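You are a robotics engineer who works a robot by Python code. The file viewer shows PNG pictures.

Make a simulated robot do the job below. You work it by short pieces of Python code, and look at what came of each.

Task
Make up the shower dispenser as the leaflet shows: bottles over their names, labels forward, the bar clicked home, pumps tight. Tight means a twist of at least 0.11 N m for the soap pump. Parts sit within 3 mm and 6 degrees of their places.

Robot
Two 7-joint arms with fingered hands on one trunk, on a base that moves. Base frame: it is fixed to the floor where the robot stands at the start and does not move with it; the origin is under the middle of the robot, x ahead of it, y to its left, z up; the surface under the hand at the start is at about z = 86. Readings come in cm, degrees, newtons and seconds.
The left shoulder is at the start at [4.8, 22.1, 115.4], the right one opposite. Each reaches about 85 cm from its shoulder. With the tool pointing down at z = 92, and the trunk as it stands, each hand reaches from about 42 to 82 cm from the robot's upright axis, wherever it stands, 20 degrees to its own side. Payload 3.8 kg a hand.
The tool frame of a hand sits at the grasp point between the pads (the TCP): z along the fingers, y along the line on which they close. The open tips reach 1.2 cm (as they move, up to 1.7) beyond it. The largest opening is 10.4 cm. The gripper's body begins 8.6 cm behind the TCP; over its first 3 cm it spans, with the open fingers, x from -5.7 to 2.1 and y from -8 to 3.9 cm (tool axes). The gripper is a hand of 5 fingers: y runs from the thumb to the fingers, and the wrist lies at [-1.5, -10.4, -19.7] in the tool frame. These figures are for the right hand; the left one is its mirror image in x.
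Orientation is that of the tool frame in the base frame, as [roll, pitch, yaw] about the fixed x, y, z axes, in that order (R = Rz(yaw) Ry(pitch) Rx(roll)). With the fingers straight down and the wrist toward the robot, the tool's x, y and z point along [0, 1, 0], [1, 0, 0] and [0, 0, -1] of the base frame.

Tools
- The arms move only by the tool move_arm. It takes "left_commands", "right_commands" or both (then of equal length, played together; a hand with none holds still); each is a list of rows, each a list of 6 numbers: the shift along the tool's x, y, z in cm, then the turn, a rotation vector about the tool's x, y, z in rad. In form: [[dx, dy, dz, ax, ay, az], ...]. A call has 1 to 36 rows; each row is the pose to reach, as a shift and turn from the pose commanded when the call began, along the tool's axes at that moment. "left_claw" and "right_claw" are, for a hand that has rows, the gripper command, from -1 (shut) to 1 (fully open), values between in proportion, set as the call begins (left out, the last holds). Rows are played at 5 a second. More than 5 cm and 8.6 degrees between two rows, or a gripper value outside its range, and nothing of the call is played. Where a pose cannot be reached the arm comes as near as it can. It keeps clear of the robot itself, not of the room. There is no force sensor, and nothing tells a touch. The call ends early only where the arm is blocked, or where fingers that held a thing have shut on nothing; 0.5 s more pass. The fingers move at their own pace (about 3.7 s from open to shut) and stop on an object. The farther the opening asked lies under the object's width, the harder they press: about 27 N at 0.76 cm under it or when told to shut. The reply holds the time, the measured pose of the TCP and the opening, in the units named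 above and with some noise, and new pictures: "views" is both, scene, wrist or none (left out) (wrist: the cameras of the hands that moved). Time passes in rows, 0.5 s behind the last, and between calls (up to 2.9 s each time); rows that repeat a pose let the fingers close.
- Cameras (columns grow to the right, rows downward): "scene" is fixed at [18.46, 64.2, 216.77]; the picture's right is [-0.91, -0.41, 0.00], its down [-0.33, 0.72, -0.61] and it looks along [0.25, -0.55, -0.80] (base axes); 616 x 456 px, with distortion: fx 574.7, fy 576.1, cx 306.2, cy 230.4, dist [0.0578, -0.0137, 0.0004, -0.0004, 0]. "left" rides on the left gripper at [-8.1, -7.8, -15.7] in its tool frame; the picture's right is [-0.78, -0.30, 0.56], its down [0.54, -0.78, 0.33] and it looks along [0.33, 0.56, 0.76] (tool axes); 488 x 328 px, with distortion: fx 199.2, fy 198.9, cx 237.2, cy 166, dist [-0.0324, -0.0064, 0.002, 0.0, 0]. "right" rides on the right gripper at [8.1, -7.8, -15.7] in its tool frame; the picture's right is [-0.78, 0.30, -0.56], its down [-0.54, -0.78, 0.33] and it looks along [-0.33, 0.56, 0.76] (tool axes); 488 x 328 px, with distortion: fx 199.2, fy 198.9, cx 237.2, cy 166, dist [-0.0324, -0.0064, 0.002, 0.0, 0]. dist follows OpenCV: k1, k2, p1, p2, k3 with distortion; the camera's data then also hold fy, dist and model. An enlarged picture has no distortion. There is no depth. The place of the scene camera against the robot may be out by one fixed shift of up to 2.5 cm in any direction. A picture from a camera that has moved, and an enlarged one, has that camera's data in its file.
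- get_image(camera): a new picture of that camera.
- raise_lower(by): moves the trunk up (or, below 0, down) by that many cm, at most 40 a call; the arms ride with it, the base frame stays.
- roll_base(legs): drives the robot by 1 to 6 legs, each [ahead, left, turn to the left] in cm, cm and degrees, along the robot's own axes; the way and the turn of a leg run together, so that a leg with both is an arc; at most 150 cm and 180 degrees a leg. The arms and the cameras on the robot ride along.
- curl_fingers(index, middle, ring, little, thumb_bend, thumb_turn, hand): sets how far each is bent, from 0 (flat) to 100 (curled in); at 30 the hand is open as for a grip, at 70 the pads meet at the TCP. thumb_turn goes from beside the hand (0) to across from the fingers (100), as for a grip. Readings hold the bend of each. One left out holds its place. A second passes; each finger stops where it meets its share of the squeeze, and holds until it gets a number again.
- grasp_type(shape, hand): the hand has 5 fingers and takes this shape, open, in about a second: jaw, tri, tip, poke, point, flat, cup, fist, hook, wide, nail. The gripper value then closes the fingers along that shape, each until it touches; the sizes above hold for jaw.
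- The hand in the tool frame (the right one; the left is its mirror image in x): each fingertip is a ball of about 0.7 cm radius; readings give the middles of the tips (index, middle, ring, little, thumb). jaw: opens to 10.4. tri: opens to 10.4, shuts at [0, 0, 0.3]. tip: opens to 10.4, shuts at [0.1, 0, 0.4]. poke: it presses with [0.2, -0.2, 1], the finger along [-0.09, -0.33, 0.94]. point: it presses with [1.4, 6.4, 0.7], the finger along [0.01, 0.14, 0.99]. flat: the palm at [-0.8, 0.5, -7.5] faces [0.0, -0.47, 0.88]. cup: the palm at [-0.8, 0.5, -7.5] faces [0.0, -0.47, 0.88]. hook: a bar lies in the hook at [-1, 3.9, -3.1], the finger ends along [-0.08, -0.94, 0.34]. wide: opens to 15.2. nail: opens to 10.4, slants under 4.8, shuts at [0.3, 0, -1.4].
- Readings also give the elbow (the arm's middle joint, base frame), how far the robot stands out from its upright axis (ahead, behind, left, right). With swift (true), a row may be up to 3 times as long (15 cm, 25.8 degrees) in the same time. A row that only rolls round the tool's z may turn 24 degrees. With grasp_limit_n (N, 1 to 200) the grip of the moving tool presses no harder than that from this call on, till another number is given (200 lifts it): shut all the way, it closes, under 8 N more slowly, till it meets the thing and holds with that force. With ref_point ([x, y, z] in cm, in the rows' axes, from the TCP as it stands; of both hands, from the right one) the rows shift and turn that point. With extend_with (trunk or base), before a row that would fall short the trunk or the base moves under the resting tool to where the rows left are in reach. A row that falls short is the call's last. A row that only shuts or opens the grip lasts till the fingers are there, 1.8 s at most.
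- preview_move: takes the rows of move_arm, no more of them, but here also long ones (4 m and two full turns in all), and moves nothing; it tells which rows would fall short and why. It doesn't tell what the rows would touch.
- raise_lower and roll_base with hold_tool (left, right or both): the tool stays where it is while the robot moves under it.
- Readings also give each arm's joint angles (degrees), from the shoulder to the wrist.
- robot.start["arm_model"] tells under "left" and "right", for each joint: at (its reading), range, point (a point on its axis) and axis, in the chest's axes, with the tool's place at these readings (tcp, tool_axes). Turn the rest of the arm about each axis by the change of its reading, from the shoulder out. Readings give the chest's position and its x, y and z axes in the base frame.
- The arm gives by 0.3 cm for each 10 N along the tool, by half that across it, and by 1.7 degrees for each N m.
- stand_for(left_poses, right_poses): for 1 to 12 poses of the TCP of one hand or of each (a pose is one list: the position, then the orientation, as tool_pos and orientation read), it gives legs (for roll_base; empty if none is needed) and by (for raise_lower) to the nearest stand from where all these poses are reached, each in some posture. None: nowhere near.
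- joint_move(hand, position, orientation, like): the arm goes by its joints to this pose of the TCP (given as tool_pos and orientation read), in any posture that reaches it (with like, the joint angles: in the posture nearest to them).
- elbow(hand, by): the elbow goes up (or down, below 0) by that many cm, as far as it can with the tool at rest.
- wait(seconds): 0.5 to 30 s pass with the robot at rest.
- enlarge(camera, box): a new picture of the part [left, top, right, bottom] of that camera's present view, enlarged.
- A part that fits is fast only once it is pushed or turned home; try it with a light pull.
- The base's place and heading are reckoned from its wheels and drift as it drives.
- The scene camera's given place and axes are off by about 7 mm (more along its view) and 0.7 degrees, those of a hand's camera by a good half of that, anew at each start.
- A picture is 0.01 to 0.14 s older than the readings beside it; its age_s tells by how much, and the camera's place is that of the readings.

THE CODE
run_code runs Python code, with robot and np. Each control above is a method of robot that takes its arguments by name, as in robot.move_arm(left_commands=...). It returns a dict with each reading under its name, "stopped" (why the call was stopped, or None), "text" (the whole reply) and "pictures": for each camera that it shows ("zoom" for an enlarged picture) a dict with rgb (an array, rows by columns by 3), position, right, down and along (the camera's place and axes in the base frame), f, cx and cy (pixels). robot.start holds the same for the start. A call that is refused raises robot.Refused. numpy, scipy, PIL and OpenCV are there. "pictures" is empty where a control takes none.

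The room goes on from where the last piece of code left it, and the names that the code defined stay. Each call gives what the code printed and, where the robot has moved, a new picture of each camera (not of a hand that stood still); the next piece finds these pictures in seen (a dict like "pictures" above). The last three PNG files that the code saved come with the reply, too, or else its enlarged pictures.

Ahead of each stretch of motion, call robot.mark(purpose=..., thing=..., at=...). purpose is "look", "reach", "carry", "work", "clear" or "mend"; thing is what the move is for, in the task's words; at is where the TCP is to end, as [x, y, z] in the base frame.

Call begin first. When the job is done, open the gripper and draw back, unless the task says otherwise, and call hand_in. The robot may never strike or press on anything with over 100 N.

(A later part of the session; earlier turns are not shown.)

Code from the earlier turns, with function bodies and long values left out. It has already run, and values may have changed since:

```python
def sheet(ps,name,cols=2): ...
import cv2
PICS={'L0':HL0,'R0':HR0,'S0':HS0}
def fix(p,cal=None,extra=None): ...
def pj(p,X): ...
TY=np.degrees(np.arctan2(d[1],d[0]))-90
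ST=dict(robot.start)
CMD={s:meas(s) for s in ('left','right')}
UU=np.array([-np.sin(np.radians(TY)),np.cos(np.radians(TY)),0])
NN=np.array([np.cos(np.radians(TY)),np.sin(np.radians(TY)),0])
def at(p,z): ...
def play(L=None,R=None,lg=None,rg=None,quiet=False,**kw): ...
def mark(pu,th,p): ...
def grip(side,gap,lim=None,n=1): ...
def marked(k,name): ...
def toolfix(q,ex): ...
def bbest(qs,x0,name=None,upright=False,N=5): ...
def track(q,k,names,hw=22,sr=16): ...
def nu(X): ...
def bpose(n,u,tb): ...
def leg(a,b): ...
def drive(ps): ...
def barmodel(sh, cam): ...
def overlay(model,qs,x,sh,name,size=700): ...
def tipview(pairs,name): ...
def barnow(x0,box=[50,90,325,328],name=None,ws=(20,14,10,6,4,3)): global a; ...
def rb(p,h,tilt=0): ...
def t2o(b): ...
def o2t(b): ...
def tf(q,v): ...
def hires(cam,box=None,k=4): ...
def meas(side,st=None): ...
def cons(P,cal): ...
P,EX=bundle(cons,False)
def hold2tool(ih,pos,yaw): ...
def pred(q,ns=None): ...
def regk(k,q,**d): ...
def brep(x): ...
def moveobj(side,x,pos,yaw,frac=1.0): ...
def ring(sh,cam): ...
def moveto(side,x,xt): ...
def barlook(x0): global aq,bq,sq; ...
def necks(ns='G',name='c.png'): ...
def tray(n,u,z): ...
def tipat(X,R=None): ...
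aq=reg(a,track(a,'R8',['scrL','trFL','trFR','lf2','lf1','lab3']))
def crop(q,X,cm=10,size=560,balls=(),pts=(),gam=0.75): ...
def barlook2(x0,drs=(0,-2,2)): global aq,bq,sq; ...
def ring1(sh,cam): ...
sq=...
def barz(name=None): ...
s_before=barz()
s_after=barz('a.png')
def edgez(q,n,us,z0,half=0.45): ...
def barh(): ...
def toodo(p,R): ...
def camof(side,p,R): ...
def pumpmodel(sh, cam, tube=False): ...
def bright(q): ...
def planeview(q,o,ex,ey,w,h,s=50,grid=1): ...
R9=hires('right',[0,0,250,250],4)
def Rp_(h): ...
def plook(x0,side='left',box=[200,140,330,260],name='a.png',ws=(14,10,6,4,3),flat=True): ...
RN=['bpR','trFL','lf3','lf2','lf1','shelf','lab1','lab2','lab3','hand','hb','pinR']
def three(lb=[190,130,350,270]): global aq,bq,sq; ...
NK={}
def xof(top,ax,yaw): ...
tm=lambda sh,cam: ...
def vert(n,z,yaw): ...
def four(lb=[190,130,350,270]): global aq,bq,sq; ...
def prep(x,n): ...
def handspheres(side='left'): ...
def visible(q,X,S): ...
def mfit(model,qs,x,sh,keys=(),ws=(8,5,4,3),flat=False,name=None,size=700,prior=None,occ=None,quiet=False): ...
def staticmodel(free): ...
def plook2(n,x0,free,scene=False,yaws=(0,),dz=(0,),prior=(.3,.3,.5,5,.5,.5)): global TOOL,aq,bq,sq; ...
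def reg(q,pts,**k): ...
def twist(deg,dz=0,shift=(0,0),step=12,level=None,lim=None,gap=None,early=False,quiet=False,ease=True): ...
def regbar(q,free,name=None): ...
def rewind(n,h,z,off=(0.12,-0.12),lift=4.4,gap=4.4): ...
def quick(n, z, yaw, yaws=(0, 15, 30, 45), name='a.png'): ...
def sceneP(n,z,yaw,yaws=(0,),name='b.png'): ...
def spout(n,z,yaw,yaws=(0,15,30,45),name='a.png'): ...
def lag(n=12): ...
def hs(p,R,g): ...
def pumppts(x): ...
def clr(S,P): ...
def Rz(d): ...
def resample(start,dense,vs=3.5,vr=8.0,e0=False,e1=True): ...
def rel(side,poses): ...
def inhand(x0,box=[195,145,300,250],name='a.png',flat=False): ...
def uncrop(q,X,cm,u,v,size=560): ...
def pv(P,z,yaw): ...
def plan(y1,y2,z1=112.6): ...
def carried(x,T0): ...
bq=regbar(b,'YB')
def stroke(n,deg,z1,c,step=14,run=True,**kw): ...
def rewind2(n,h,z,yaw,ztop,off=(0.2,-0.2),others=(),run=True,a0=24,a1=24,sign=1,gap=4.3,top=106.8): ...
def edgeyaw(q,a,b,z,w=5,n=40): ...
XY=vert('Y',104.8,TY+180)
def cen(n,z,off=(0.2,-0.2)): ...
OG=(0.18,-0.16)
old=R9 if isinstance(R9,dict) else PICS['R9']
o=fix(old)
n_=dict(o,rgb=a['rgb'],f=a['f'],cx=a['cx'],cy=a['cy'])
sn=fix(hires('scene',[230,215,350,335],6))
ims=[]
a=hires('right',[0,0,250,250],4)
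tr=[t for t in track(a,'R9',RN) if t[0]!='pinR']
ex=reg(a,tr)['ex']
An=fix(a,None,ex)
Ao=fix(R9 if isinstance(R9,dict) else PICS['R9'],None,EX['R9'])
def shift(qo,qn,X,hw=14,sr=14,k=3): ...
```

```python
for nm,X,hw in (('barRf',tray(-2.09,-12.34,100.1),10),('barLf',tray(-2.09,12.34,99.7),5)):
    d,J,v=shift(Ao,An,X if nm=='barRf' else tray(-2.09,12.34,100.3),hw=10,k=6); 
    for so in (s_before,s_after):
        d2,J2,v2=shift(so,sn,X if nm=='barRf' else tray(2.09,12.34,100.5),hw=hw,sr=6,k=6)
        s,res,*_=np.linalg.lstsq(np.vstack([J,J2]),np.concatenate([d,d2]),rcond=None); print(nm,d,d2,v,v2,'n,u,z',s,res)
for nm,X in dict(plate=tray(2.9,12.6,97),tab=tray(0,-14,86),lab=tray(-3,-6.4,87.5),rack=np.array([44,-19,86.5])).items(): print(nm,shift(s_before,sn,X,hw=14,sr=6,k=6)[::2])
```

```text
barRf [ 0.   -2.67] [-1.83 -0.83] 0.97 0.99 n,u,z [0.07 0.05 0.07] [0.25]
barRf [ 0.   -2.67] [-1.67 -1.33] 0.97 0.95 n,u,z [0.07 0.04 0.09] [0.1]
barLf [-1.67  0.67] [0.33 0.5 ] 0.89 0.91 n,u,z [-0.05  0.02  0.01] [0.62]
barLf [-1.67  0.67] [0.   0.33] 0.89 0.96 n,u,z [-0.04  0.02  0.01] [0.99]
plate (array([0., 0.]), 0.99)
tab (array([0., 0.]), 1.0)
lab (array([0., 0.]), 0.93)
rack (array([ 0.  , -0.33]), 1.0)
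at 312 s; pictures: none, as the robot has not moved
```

```python
p,R=CMD['left']; sh=0.15*NN
play(L=[(p+sh*k+[0,0,z],R) for k,z in((.6,.25),(1,.75),(1,1.1))])
x=plook2('G',vert('G',106.9,172),'B',yaws=(0,-6,6))
An=aq
a=hires('right',[0,0,250,250],4); ex=reg(a,[t for t in track(a,'R9',RN) if t[0]!='pinR'])['ex']; An=fix(a,None,ex)
def barcheck():
    global An,sn
    a=hires('right',[0,0,250,250],4); ex=reg(a,[t for t in track(a,'R9',RN) if t[0]!='pinR'])['ex']; An=fix(a,None,ex); sn=fix(hires('scene',[230,215,350,335],6))
    for nm,X,X2,hw in (('barR',tray(-2.09,-12.34,100.1),tray(-2.09,-12.34,100.1),10),('barL',tray(-2.09,12.34,100.3),tray(2.09,12.34,100.5),5)):
        d,J,v=shift(Ao,An,X,hw=10,k=6); d2,J2,v2=shift(s_before,sn,X2,hw=hw,sr=8,k=6)
        s,res,*_=np.linalg.lstsq(np.vstack([J,J2]),np.concatenate([d,d2]),rcond=None); print(nm,d,d2,v,v2,'n,u,z',s,res)
    for nm,X in dict(Glab=tray(-2,6.4,94),Ylab=tray(-2,0,94),Blab=tray(-2,-6.4,94)).items():
        d,J,v=shift(Ao,An,X,hw=16); print(nm,d,v,'n,z',np.linalg.solve(J[:,[0,2]],d),end=' | ')
barcheck()
```

```text
left pos [ 56.77   3.55 103.78] cmd [ 56.88   3.46 103.95] ori [179.9, 0.1, 138.3] rot err [ 0.02 -0.14  0.  ] gap 2.31 
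  bend [62.0, 61.0, 100.0, 100.0, 60.0, 100.0] tips [[-0.9, 1.68, 0.37], [0.83, 1.9, 0.38], [2.59, -0.37, -6.53], [3.67, -0.59, -7.01], [0.01, -2.01, 0.33]] 
  q [123.5, 32.8, -109.9, 93.3, 80.3, -104.9, 122.2] elbow [46.32, 27.43, 126.09]
t 312.6 stopped None base [6.81, 4.43, -20.8] chest [7.45, 3.83, 115.92]
regbar [0.07 0.28 0.33] [-0.    0.    0.02] med 0.65 73
[(74, np.float64(106.82), 169), (71, np.float64(106.82), 169), (70, np.float64(106.82), 169)]
top [ -0.07  -0.06 106.82] collar bottom [ -0.07  -0.08 102.54] spout 169.3 (from forward 1.1) tilt [0.03 0.3 ]
tool [  0.02   0.13 103.44] head 51.4 cmd [  0.36  -0.19 103.95]
barR [ 0.   -2.67] [-1.83 -0.83] 0.97 0.99 n,u,z [0.07 0.05 0.07] [0.25]
barL [-1.67  0.5 ] [0.33 0.33] 0.89 0.91 n,u,z [-0.05  0.01  0.02] [0.56]
Glab [-2.67  0.33] 0.99 n,z [-0.13  0.06] | Ylab [-3.33 -1.  ] 0.99 n,z [-0.13  0.17] | Blab [0.33 0.33] 1.0 n,z [ 0.01 -0.03] |
at 313 s; pictures: scene, left, a.png
```

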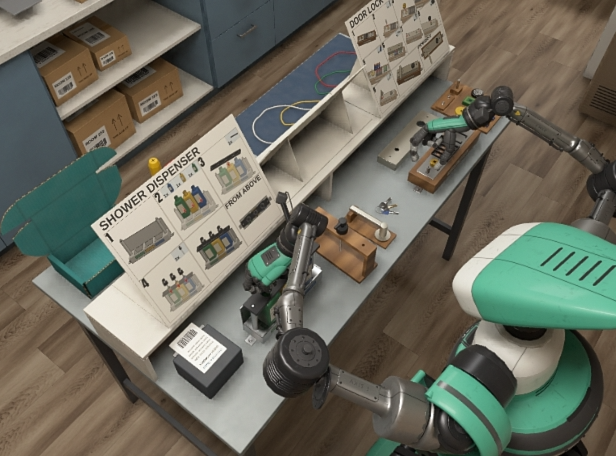

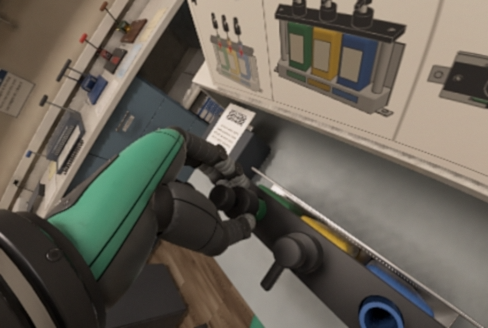

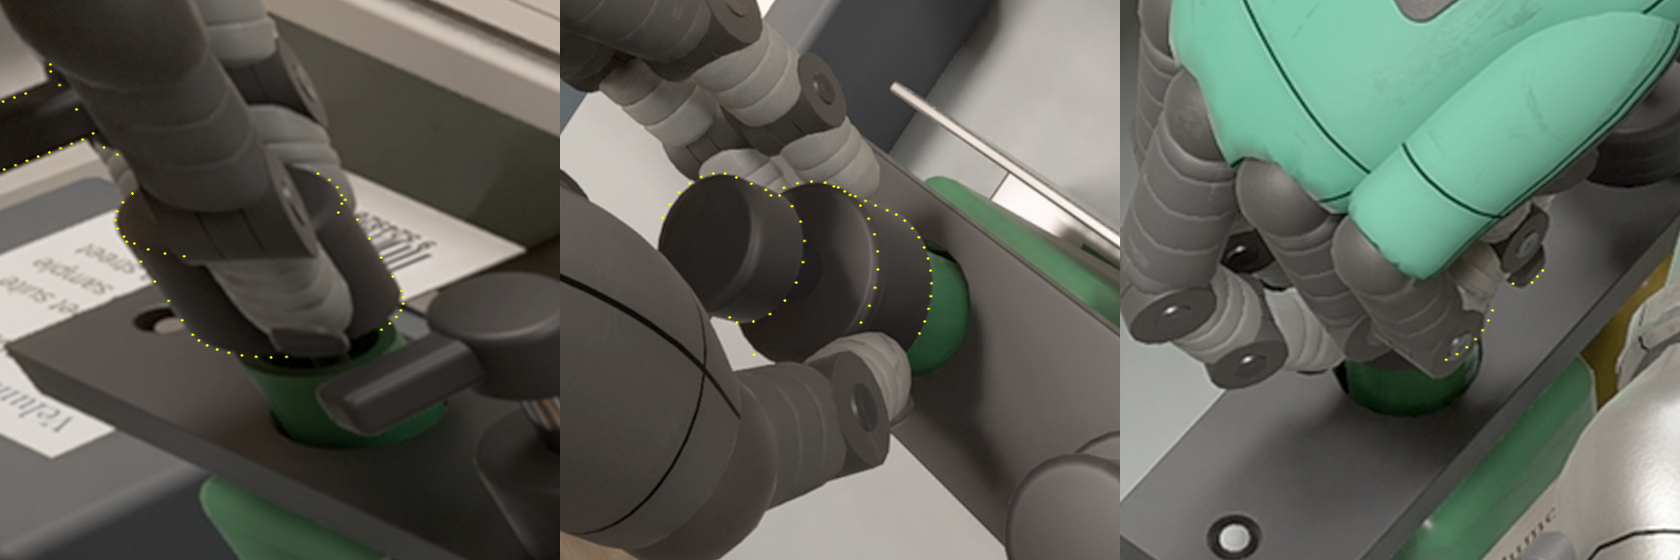

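```python
def neckmodel(sh,cam):
    X=[];Tn=[]; a0=np.arctan2(cam[1],cam[0]); da=np.arccos(1.23/np.hypot(cam[0],cam[1]))
    for s in(-1,1):
        a=a0+s*da
        for z in np.linspace(.1,1.35,10): X.append([1.23*np.cos(a),1.23*np.sin(a),-z]);Tn.append([0,0,1])
    for a in a0+np.radians(np.linspace(-85,85,18)): X.append([1.23*np.cos(a),1.23*np.sin(a),0]);Tn.append([-np.sin(a),np.cos(a),0])
    return np.array(X),np.array(Tn,float)
ims=[]
for dn,du in((0,0),(-.15,0)):
    c=at(NK['G'],101.96)+dn*NN+du*UU
    for q in(aq,bq,sq):
        X=neckmodel({},q['position']-c)[0]+c; X=np.vstack([X,X[20:]-[0,0,1.46]]); ims.append(crop(q,at(NK['G'],101.6),4.5,pts=X,gam=.7))
sheet(ims,'a.png',3)
```

```text
at 313 s; pictures: a.png
```

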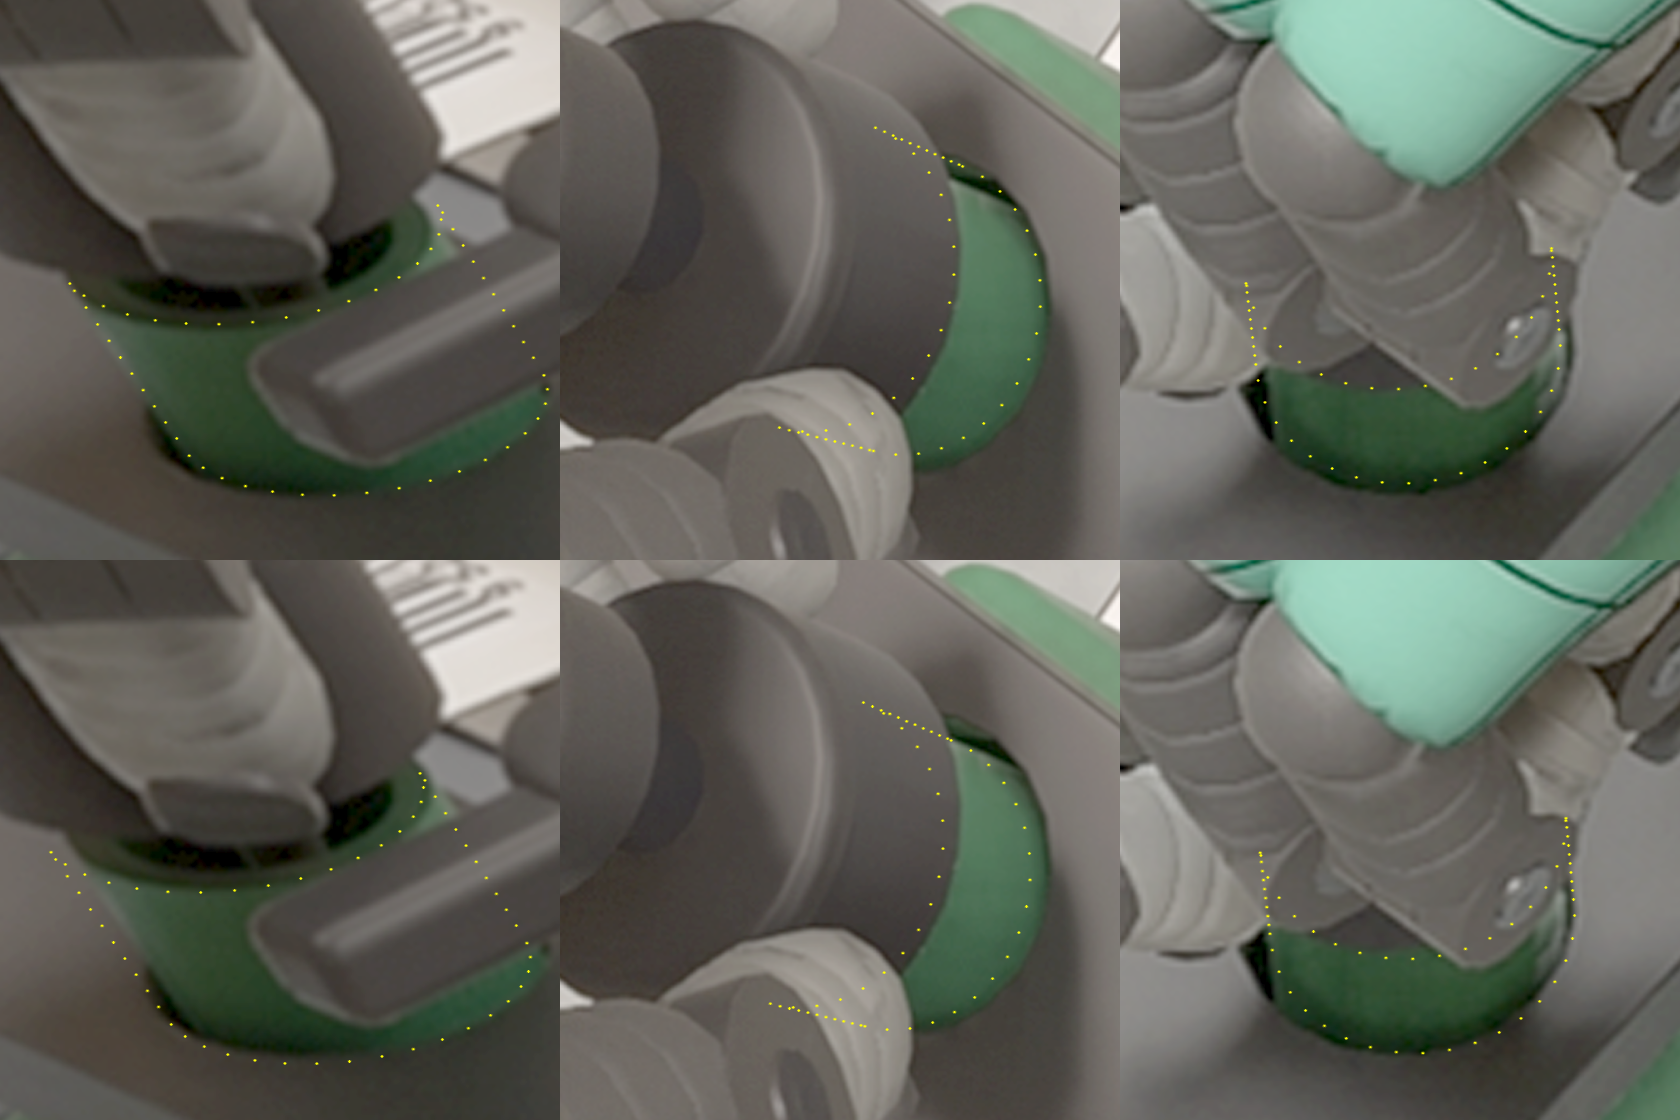

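```python
xp=np.array([*x[:3],169.5,0,0]); NG=at(NK['G'],0)-0.10*NN-0.06*UU
ps=[pv(NG,z,171.2) for z in(106.6,106.2,105.75,105.4,105.15)]
T0=CMD['left']; play(L=ps); xp=carried(xp,T0)
x=plook2('G',xp+[0,0,.2,0,0,0],'B',yaws=(0,),dz=(0,.85))
```

```text
left pos [ 56.83   3.53 102.32] cmd [ 56.86   3.48 102.28] ori [179.8, 0.2, 140.0] rot err [ 0.04 -0.28  0.  ] gap 2.31 
  bend [62.0, 61.0, 100.0, 100.0, 60.0, 100.0] tips [[-0.9, 1.68, 0.37], [0.83, 1.9, 0.38], [2.59, -0.37, -6.53], [3.67, -0.59, -7.01], [0.01, -2.01, 0.33]] 
  q [121.8, 32.5, -110.3, 93.2, 79.7, -104.6, 124.4] elbow [46.77, 27.29, 125.21]
t 313.9 stopped None base [6.81, 4.43, -20.8] chest [7.4, 3.83, 115.92]
regbar [0.15 0.35 0.43] [0.03 0.02 0.05] med 0.57 53
[(65, np.float64(105.4), 169), (45, np.float64(106.33), 172)]
top [ -0.02  -0.24 105.4 ] collar bottom [ -0.06  -0.17 101.12] spout 168.9 (from forward 0.6) tilt [-0.5  -0.87]
tool [  0.     0.12 101.82] head 52.9 cmd [  0.34  -0.17 102.28]
at 314 s; pictures: scene, left, a.png
```

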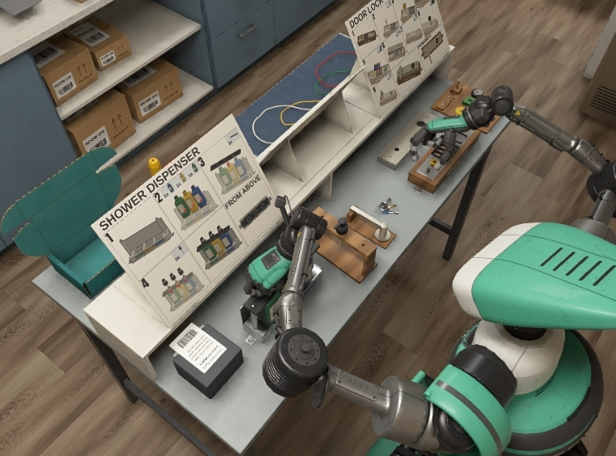

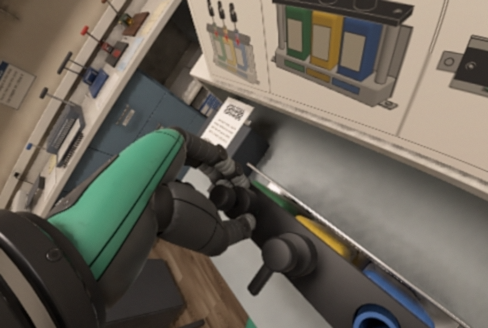

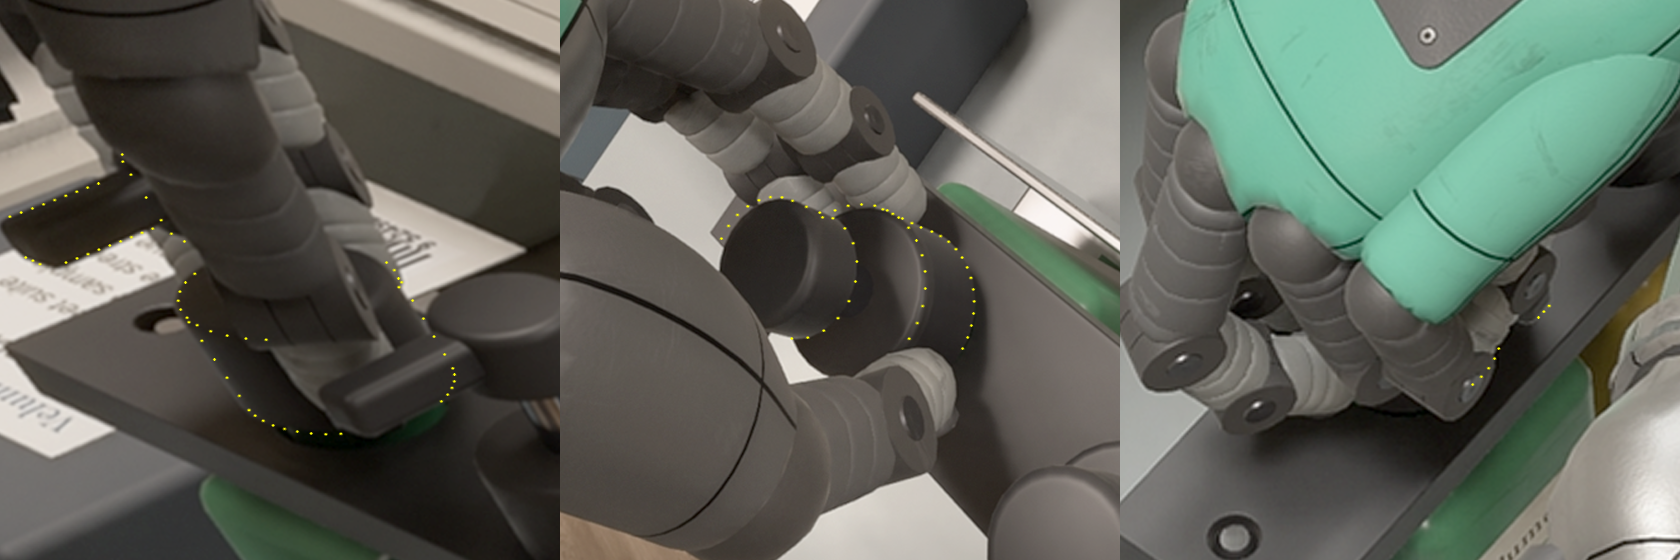

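```python
CG=(0.27,-0.09)
mark('work','soap pump on the shampoo bottle',cen('G',102.0))
stroke('G',-194,102.0,(0.3,-0.1))
x=sceneP('G',105.2,170-194,(0,10))
y=x[3]; assert abs(y+23)<8
ps=rewind2('G',50,102.15,y,105.22,off=OG,others=[XY],a0=24,a1=8,run=False,top=106.85,gap=4.2)
play(L=ps,lg=4.2,quiet=True)
y,r=quick('G',105.22,y,(0,-8,8),name='c.png')
assert not ST['stopped'] and abs(meas('left')[0][2]-102.15)<0.35 and abs(r+73)<12
grip('left',0,12)
stroke('G',-191,101.95,CG)
y,r=quick('G',105.05,y-191,(0,8,16))
```

```text
left pos [ 56.79   3.76 102.11] cmd [ 56.83   3.64 102.  ] ori [179.7, 0.0, -53.9] rot err [-0.19  0.23  0.1 ] gap 2.38 
  bend [63.0, 61.0, 100.0, 100.0, 60.0, 100.0] tips [[-0.9, 1.68, 0.37], [0.92, 1.89, 0.24], [2.59, -0.37, -6.53], [3.67, -0.59, -7.01], [-0.12, -2.0, 0.24]] 
  q [104.7, 35.8, -91.2, 57.1, 130.5, -101.4, -96.2] elbow [47.78, 28.32, 118.57]
t 317.3 stopped None base [6.81, 4.43, -20.8] chest [7.42, 3.8, 115.87]
scene [(68, -19), (68, -19)] top [  0.13   0.03 105.32] collar bottom [  0.13   0.03 101.04] spout -18.8 (from forward 172.9) tilt [0. 0.]
own spout 0.58 others [np.float64(0.96)] rel end -68.83392352045416 20 every row is in reach
[(54, -20), (54, -20), (41, -9)] spout -19.6 from forward 172.2, to hand -69.8, hand 50.2 in hand [-0.11 -0.17 -3.22]
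left pos [ 56.67   3.6  102.07] cmd [ 56.7    3.52 102.15] ori [180.0, 0.3, 137.3] rot err [-0.19 -0.23  0.27] gap 2.5 
  bend [61.0, 63.0, 98.0, 99.0, 59.0, 100.0] tips [[-0.92, 1.77, 0.46], [0.79, 1.71, 0.23], [2.47, -0.68, -5.99], [3.6, -0.79, -6.64], [0.06, -2.17, 0.37]] 
  q [126.5, 32.4, -115.9, 95.3, 82.6, -99.8, 123.5] elbow [45.76, 27.2, 126.79]
t 324.3 stopped None base [6.81, 4.43, -20.8] chest [7.53, 3.83, 115.73]
left pos [ 56.82   3.64 101.93] cmd [ 56.92   3.6  101.95] ori [179.8, -0.2, -54.0] rot err [-0.28  0.03 -0.03] gap 2.41 
  bend [62.0, 63.0, 100.0, 100.0, 59.0, 100.0] tips [[-0.92, 1.77, 0.46], [0.89, 1.72, 0.3], [2.51, -0.43, -6.57], [3.72, -0.48, -6.94], [-0.02, -2.08, 0.22]] 
  q [107.2, 35.3, -96.9, 56.7, 134.1, -99.8, -98.0] elbow [47.62, 27.74, 119.37]
t 327.8 stopped None base [6.8, 4.43, -20.8] chest [7.35, 3.9, 115.97]
[(51, -212), (42, -193), (41, -201)] spout -212.3 from forward -20.5, to hand -71.2, hand -141.1 in hand [-0.16 -0.35 -3.42]
at 328 s; pictures: scene, left, b.png, c.png, a.png
```

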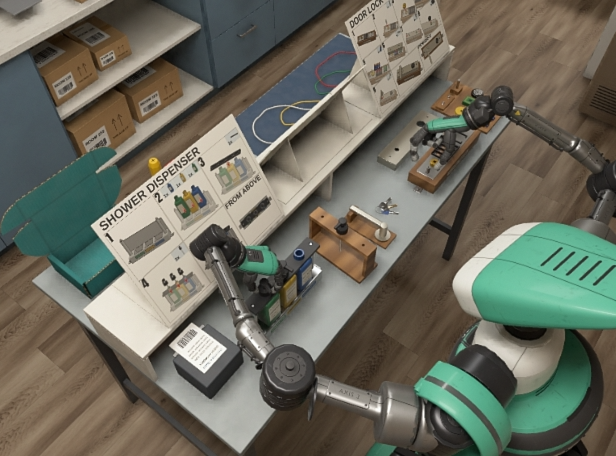

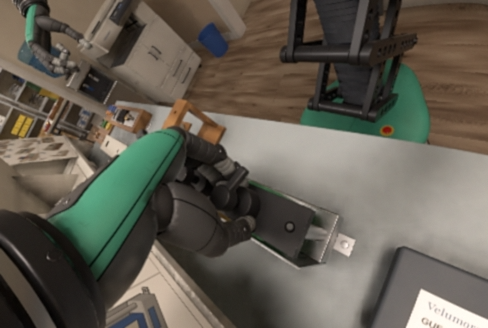

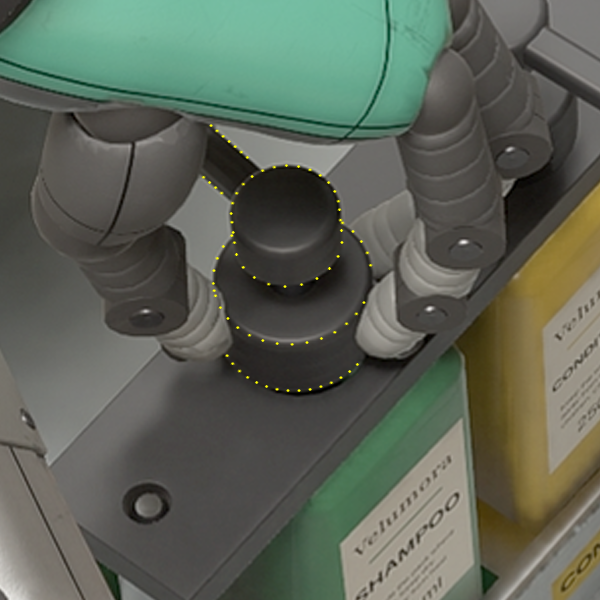

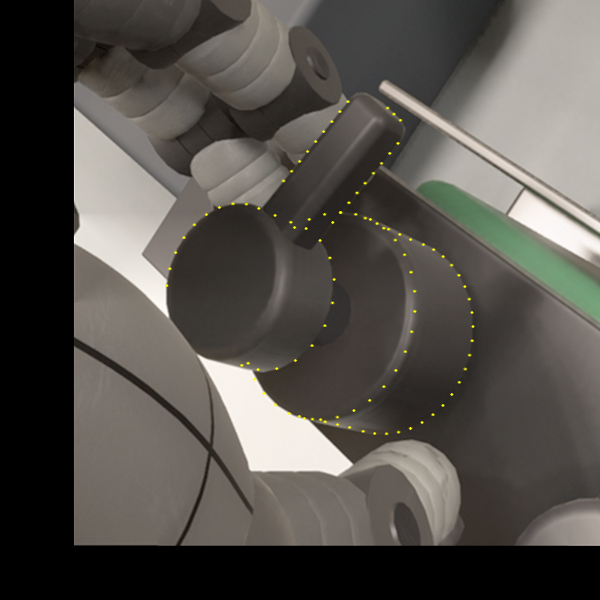

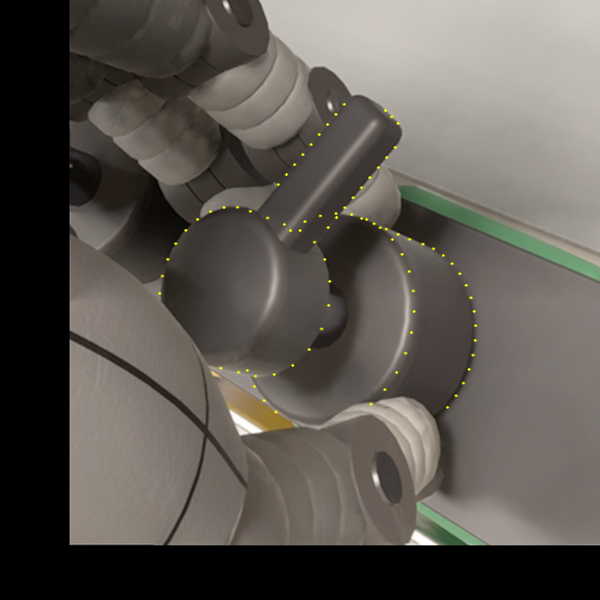

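```python
OG=(0.2,-0.24)
ps=rewind2('G',50,102.08,y,105.05,off=OG,others=[XY],a0=24,a1=16,run=False,top=106.7,gap=4.2)
play(L=ps,lg=4.2,quiet=True)
x=plook2('G',vert('G',105.05,y+360),'B',yaws=(0,),dz=(0,.3))
```

```text
own spout 0.6 others [np.float64(0.86)] rel end 97.67331178463849 19 every row is in reach
regbar [-0.    0.18  0.28] [-0.04 -0.04 -0.05] med 0.50 64
[(69, np.float64(104.91), 140), (64, np.float64(104.92), 140)]
top [ -0.05  -0.11 104.91] collar bottom [ -0.03  -0.1  100.63] spout 139.8 (from forward -28.4) tilt [ 0.15 -0.23]
tool [ -0.11   0.2  101.51] head 49.9 cmd [  0.2   -0.24 102.08]
at 333 s; pictures: scene, left, a.png
```

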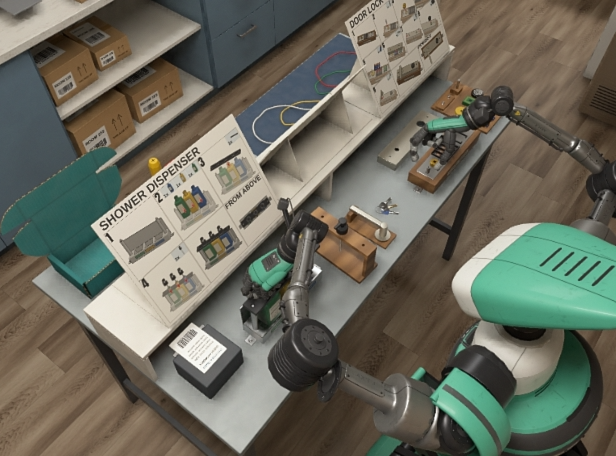

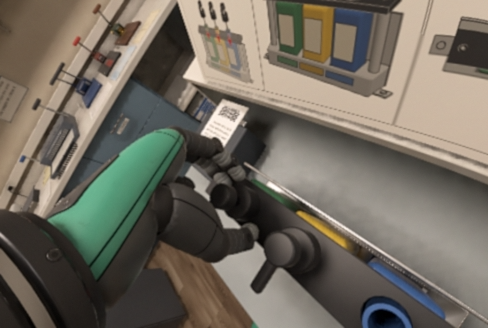

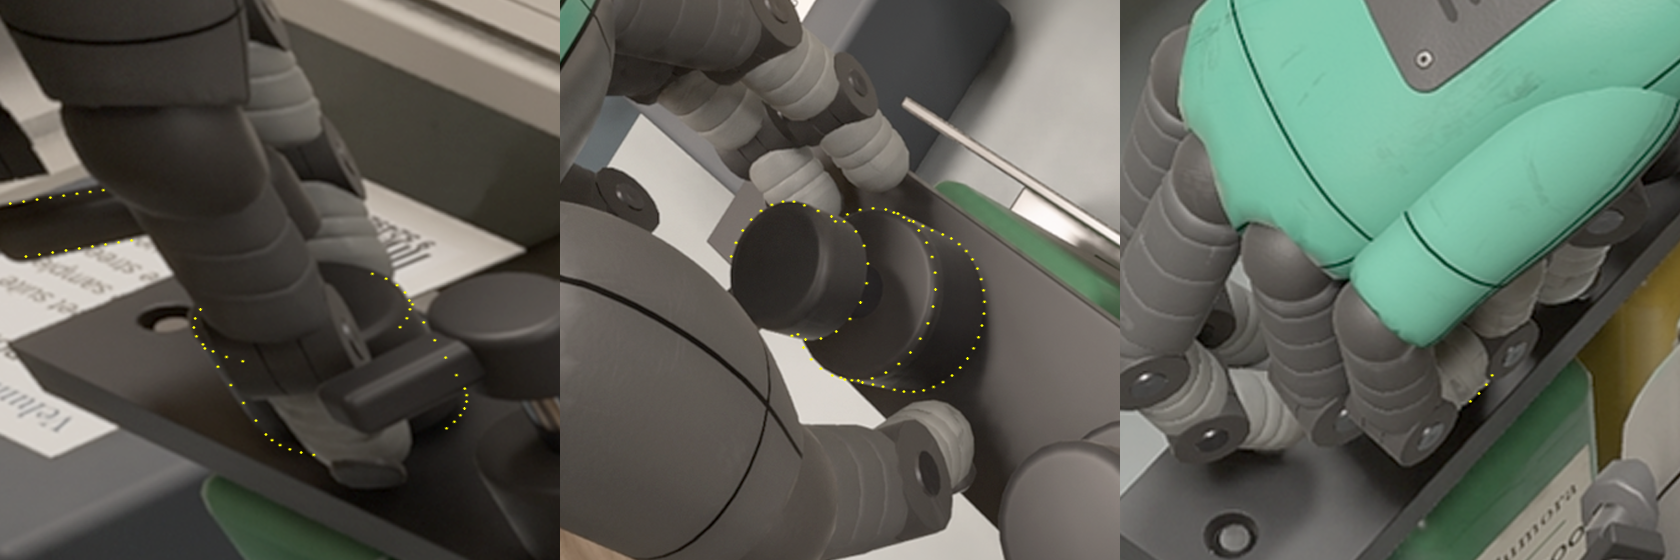

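```python
grip('left',0,12)
stroke('G',-191,101.95,(0.25,-0.14))
x=sceneP('G',104.9,-43,(0,10,-10)); y=x[3]; assert abs(y+43)<9
ps=rewind2('G',50,102.05,y,104.9,off=OG,others=[XY],a0=24,a1=16,run=False,top=106.6,gap=4.2)
play(L=ps,lg=4.2,quiet=True)
y,r=quick('G',104.9,y,(0,-8,8),name='c.png')
assert not ST['stopped'] and abs(meas('left')[0][2]-102.05)<0.35 and abs(r+93)<12
barcheck()
grip('left',0,18)
y,r=quick('G',104.9,y,(0,),name='c.png'); d=-(y-(TY-180))+14
stroke('G',d,101.97,(0.25,-0.16))
y,r=quick('G',104.8,y+d,(0,8,16)); lag(1)
```

```text
left pos [ 56.64   3.51 101.92] cmd [ 56.71   3.44 102.08] ori [179.9, -0.1, 136.9] rot err [ 0.14  0.01 -0.13] gap 2.63 
  bend [60.0, 61.0, 99.0, 100.0, 60.0, 100.0] tips [[-0.97, 2.07, 0.23], [0.91, 1.92, 0.25], [2.52, -0.7, -6.11], [3.57, -0.83, -6.72], [0.01, -1.88, 0.18]] 
  q [130.8, 30.1, -121.8, 95.3, 86.6, -95.9, 123.6] elbow [45.24, 26.8, 128.5]
t 334.6 stopped None base [6.81, 4.43, -20.8] chest [7.52, 3.84, 115.89]
left pos [ 56.83   3.57 101.88] cmd [ 56.86   3.6  101.95] ori [179.8, -0.2, -53.9] rot err [-0.28  0.03  0.07] gap 2.63 
  bend [60.0, 62.0, 100.0, 100.0, 60.0, 100.0] tips [[-0.97, 2.07, 0.23], [0.91, 1.92, 0.25], [2.51, -0.4, -6.63], [3.7, -0.62, -7.12], [0.01, -1.88, 0.18]] 
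  q [107.9, 35.5, -98.2, 57.2, 135.1, -99.2, -98.0] elbow [47.68, 27.96, 119.62]
t 338.4 stopped None base [6.81, 4.43, -20.8] chest [7.46, 3.86, 115.95]
scene [(83, -42), (83, -42), (74, -31)] top [ -0.11  -0.02 105.02] collar bottom [ -0.11  -0.02 100.74] spout -41.6 (from forward 150.2) tilt [0. 0.]
own spout 0.65 others [np.float64(0.85)] rel end -91.6162997661256 19 every row is in reach
[(48, -41), (35, -32), (31, -53)] spout -40.8 from forward 151.0, to hand -90.8, hand 50.0 in hand [-0.18 -0.05 -3.02]
barR [ 0.   -2.33] [-1.5  -0.67] 0.98 0.99 n,u,z [0.06 0.04 0.06] [0.26]
barL [-0.83  0.17] [-0.33  0.5 ] 0.9 0.99 n,u,z [-0.01  0.03  0.  ] [0.13]
Glab [-4.   -1.33] 0.98 n,z [-0.14  0.18] | Ylab [-3.33 -1.33] 0.99 n,z [-0.12  0.18] | Blab [0.33 0.  ] 1.0 n,z [ 0.02 -0.01] | left pos [ 56.57   3.59 101.85] cmd [ 56.71   3.44 102.05] ori [180.0, 0.3, 137.0] rot err [-0.19 -0.23 -0.03] gap 2.47 
  bend [61.0, 62.0, 99.0, 100.0, 59.0, 100.0] tips [[-0.96, 1.94, 0.42], [0.89, 1.76, 0.42], [2.49, -0.7, -6.07], [3.56, -0.72, -6.78], [-0.06, -2.07, 0.38]] 
  q [135.2, 27.4, -127.9, 95.4, 90.9, -91.2, 124.0] elbow [44.09, 26.01, 130.43]
t 345.2 stopped None base [6.81, 4.43, -20.8] chest [7.43, 3.87, 115.96]
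[(47, -38)] spout -38.3 from forward 153.4, to hand -88.2, hand 49.9 in hand [-0.17 -0.1  -3.06]
left pos [ 56.85   3.7  101.87] cmd [ 56.78   3.6  101.97] ori [179.7, 0.1, -2.4] rot err [-0.3  0.1 -0. ] gap 2.35 
  bend [61.0, 63.0, 100.0, 100.0, 60.0, 100.0] tips [[-0.96, 1.94, 0.42], [0.94, 1.6, 0.41], [2.51, -0.42, -6.62], [3.68, -0.42, -7.0], [-0.24, -2.05, 0.27]] 
  q [118.0, 54.8, -107.8, 87.5, 128.3, -62.5, -47.6] elbow [43.81, 37.5, 121.44]
t 347.9 stopped None base [6.81, 4.43, -20.8] chest [7.44, 3.86, 115.95]
[(50, -172), (50, -172), (37, -160)] spout -171.6 from forward 20.2, to hand -82.1, hand -89.5 in hand [-0.21 -0.   -3.01]
rot lag [-0.37  0.   -0.06] sd [0. 0. 0.] pos [ 0.04  0.23 -0.07] sd [0. 0. 0.]
at 348 s; pictures: scene, left, b.png, c.png, a.png
```

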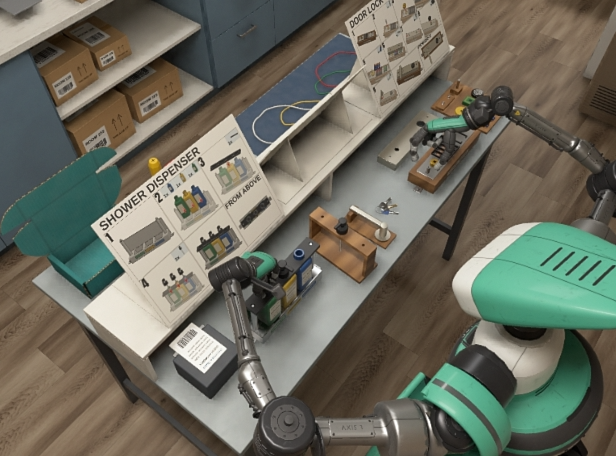

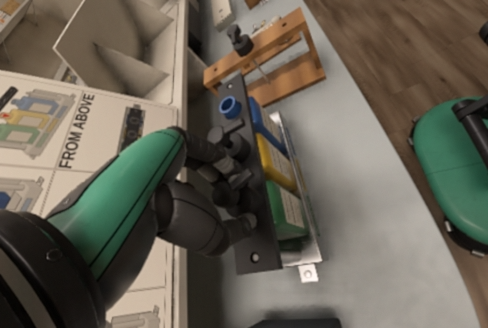

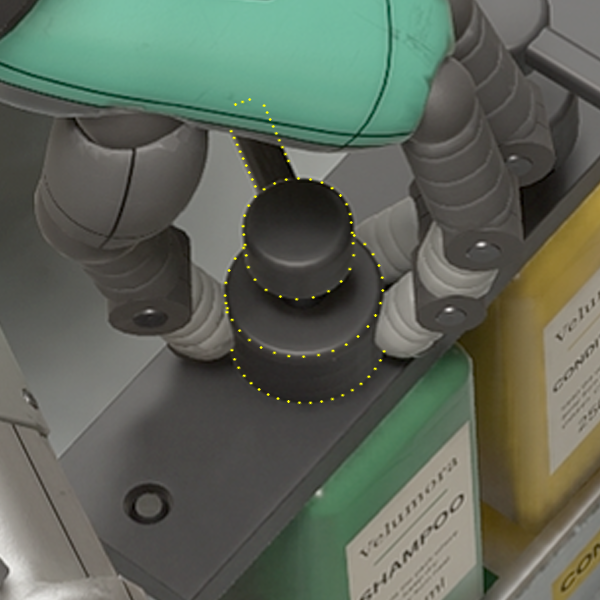

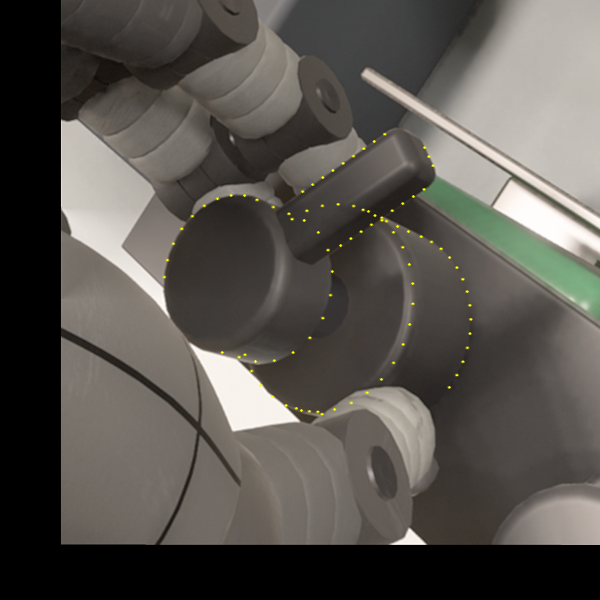

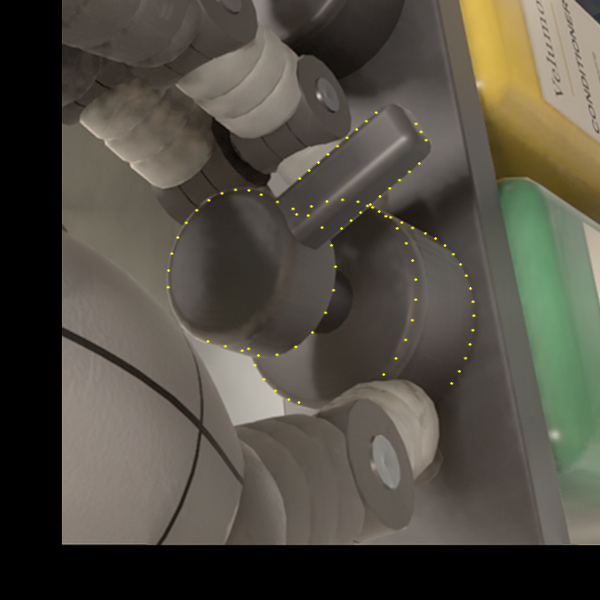

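```python
twist(-25,dz=0.03,shift=(-0.13,-0.03),step=7,early=True)
y,r=quick('G',104.8,y-20,(0,8,-6)); lag(1)
x=sceneP('G',104.8,y)
barcheck()
```

```text
left pos [ 56.85   3.66 101.84] cmd [ 56.64   3.6  102.  ] ori [179.6, -0.3, -26.9] rot err [-0.49 -0.11  0.5 ] gap 2.35 
  bend [61.0, 64.0, 100.0, 100.0, 60.0, 100.0] tips [[-0.75, 1.89, 0.37], [0.78, 1.65, 0.3], [2.51, -0.42, -6.62], [3.68, -0.42, -7.0], [-0.15, -2.02, 0.34]] 
  q [113.3, 47.0, -103.7, 74.0, 136.5, -78.8, -73.9] elbow [45.99, 33.67, 120.57]
t 349.4 stopped None base [6.81, 4.42, -20.8] chest [7.64, 3.87, 115.83]
[(58, -190), (54, -190), (37, -177)] spout -189.6 from forward 2.1, to hand -75.8, hand -113.9 in hand [-0.39 -0.08 -3.15]
rot lag [-0.63  0.14  0.56] sd [0. 0. 0.] pos [ 0.13  0.19 -0.13] sd [0. 0. 0.]
scene [(72, -190)] top [ -0.22  -0.05 104.91] collar bottom [ -0.22  -0.05 100.63] spout -189.8 (from forward 1.9) tilt [ 0. -0.]
barR [-1.67 -1.17] [0.17 0.5 ] 0.99 0.99 n,u,z [-0.04  0.05  0.06] [0.13]
barL [-4.  -1.5] [ 1. -1.] 0.89 0.99 n,u,z [-0.08  0.    0.15] [0.43]
Glab [-8.33 -2.  ] 0.97 n,z [-0.31  0.34] | Ylab [-4.67 -1.67] 0.99 n,z [-0.17  0.25] | Blab [0. 0.] 0.99 n,z [ 0. -0.] |
at 349 s; pictures: scene, left, a.png, b.png
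```

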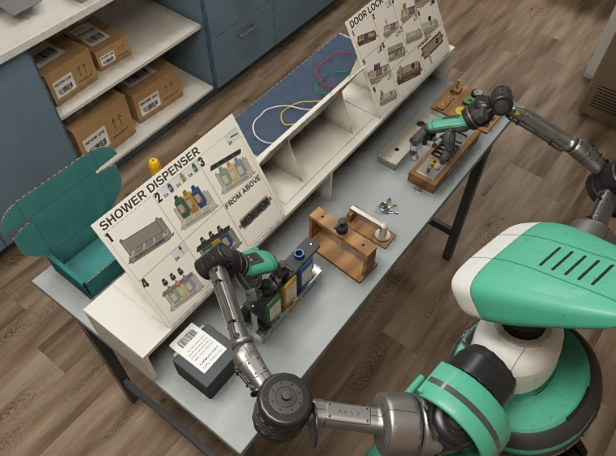

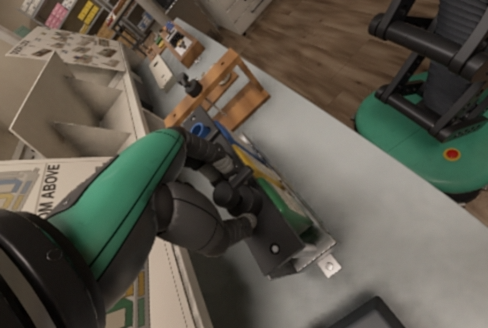

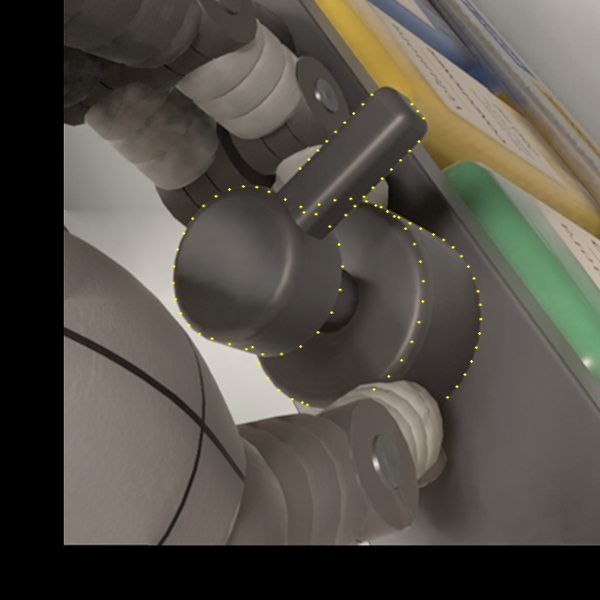

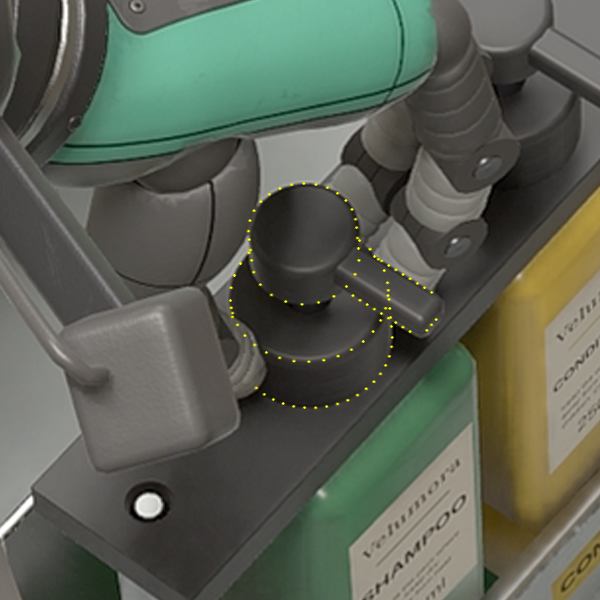

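```python
twist(-8,dz=-0.05,shift=(0.15,-0.08),step=5,early=True,ease=False)
y,r=quick('G',104.8,y-3,(0,8,-6)); lag(1)
x=sceneP('G',104.8,y)
barcheck()
```

```text
left pos [ 56.78   3.44 101.91] cmd [ 56.77   3.49 101.95] ori [179.4, -0.2, -34.8] rot err [-0.61  0.15  0.6 ] gap 2.31 
  bend [61.0, 65.0, 100.0, 100.0, 60.0, 100.0] tips [[-0.89, 1.91, 0.38], [0.9, 1.52, 0.27], [2.51, -0.42, -6.62], [3.68, -0.42, -7.0], [-0.05, -1.93, 0.21]] 
  q [111.5, 43.5, -102.0, 68.5, 137.2, -84.9, -81.4] elbow [46.44, 32.0, 120.31]
t 350.2 stopped None base [6.81, 4.43, -20.8] chest [7.62, 3.85, 115.83]
[(53, -190), (51, -191), (42, -176)] spout -190.5 from forward 1.3, to hand -68.6, hand -121.9 in hand [-0.46 -0.06 -3.08]
rot lag [-0.61  0.11  0.54] sd [0. 0. 0.] pos [0.08 0.19 0.02] sd [0. 0. 0.]
scene [(74, -190)] top [ -0.21  -0.04 104.89] collar bottom [ -0.21  -0.04 100.61] spout -189.9 (from forward 1.9) tilt [ 0. -0.]
barR [-1.5  -1.17] [0.  0.5] 0.99 0.99 n,u,z [-0.03  0.05  0.05] [0.13]
barL [-3.67 -1.83] [ 0.83 -1.  ] 0.89 0.99 n,u,z [-0.07  0.    0.15] [0.13]
Glab [-8.33 -2.33] 0.97 n,z [-0.3   0.36] | Ylab [-4.33 -1.67] 0.99 n,z [-0.15  0.23] | Blab [0.33 0.33] 1.0 n,z [ 0.01 -0.03] |
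at 350 s; pictures: scene, left, a.png, b.png
```

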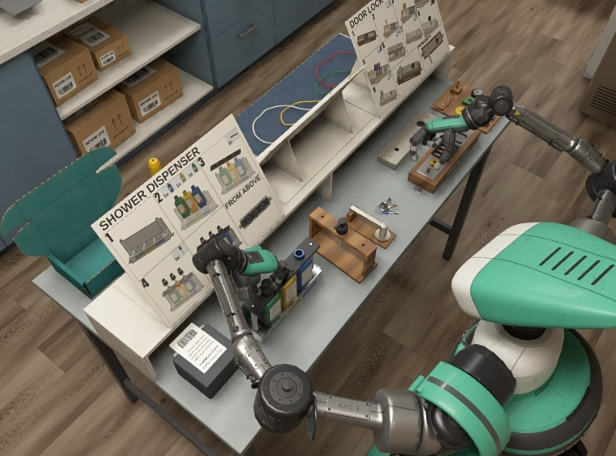

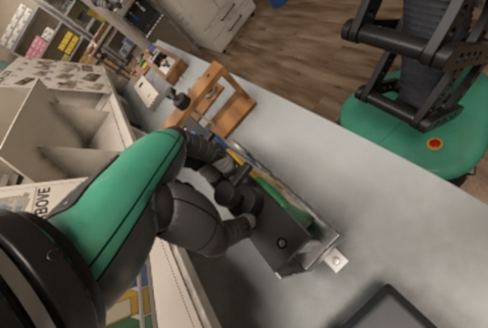

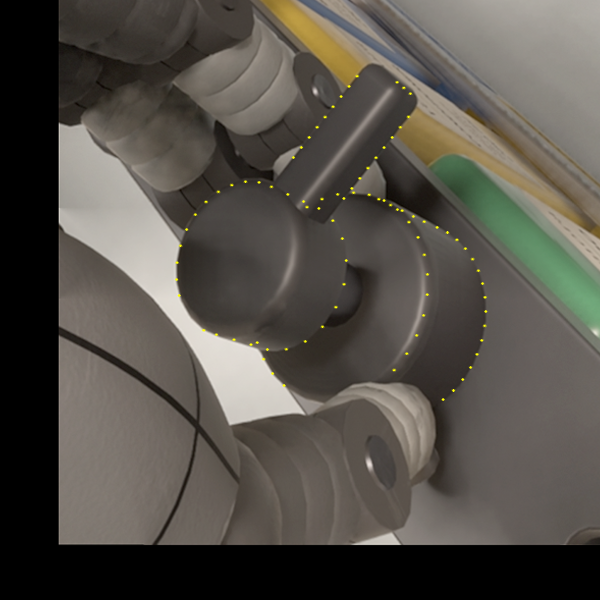

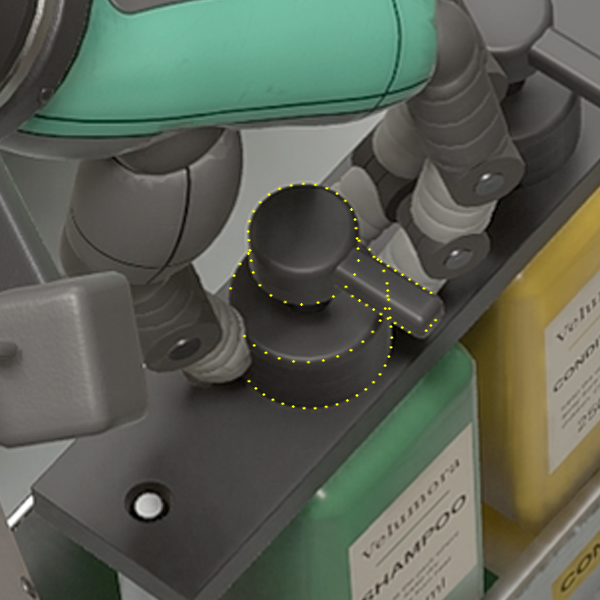

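```python
mark('clear','soap pump on the shampoo bottle',cen('G',107))
p,R=CMD['left']
play(L=[(p,Rz(2)@R),(p,Rz(4)@R),(p+[0,0,.15],Rz(5)@R)],lg=4.0)
lag(1); x=sceneP('G',104.8,y); barcheck()
ims=[]
for u in(11,-11):
    for q in(Ao,An,sn): ims.append(crop(bright(q),tray(0,u,100.2),8,pts=[tray(s*2.09,np.sign(u)*12.34,100.5) for s in np.linspace(-1,1,9)]+[tray(-2.09,np.sign(u)*v,100.5) for v in(9,10,11)],gam=1))
sheet(ims,'a.png',3)
```

```text
left pos [ 56.66   3.57 102.12] cmd [ 56.77   3.49 102.1 ] ori [179.8, 0.0, -30.5] rot err [-0.18  0.09 -0.1 ] gap 3.97 
  bend [55.0, 55.0, 100.0, 100.0, 55.0, 100.0] tips [[-0.89, 2.65, 0.35], [0.93, 2.69, 0.43], [2.55, -0.6, -6.17], [3.73, -0.65, -6.75], [-0.13, -2.94, 0.38]] 
  q [112.1, 45.3, -102.1, 71.3, 136.2, -82.1, -76.6] elbow [46.45, 32.72, 120.59]
t 351.2 stopped None base [6.8, 4.43, -20.8] chest [7.53, 3.85, 115.82]
rot lag [-0.29  0.19  0.32] sd [0. 0. 0.] pos [-0.16  0.32  0.1 ] sd [0. 0. 0.]
scene [(83, -187)] top [ -0.16  -0.03 104.83] collar bottom [ -0.16  -0.03 100.54] spout -187.4 (from forward 4.4) tilt [ 0. -0.]
barR [ 0.17 -1.  ] [ 0.5  -1.17] 0.98 0.99 n,u,z [ 0.   -0.03  0.06] [0.09]
barL [-0.5   0.83] [ 1.5  -1.33] 0.89 0.93 n,u,z [-0.04 -0.07  0.03] [0.62]
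Glab [-5.33 -0.33] 0.99 n,z [-0.23  0.17] | Ylab [-0.67  0.67] 0.98 n,z [-0.05 -0.01] | Blab [0.33 0.  ] 0.99 n,z [ 0.02 -0.01] |
at 351 s; pictures: scene, left, b.png, a.png
```

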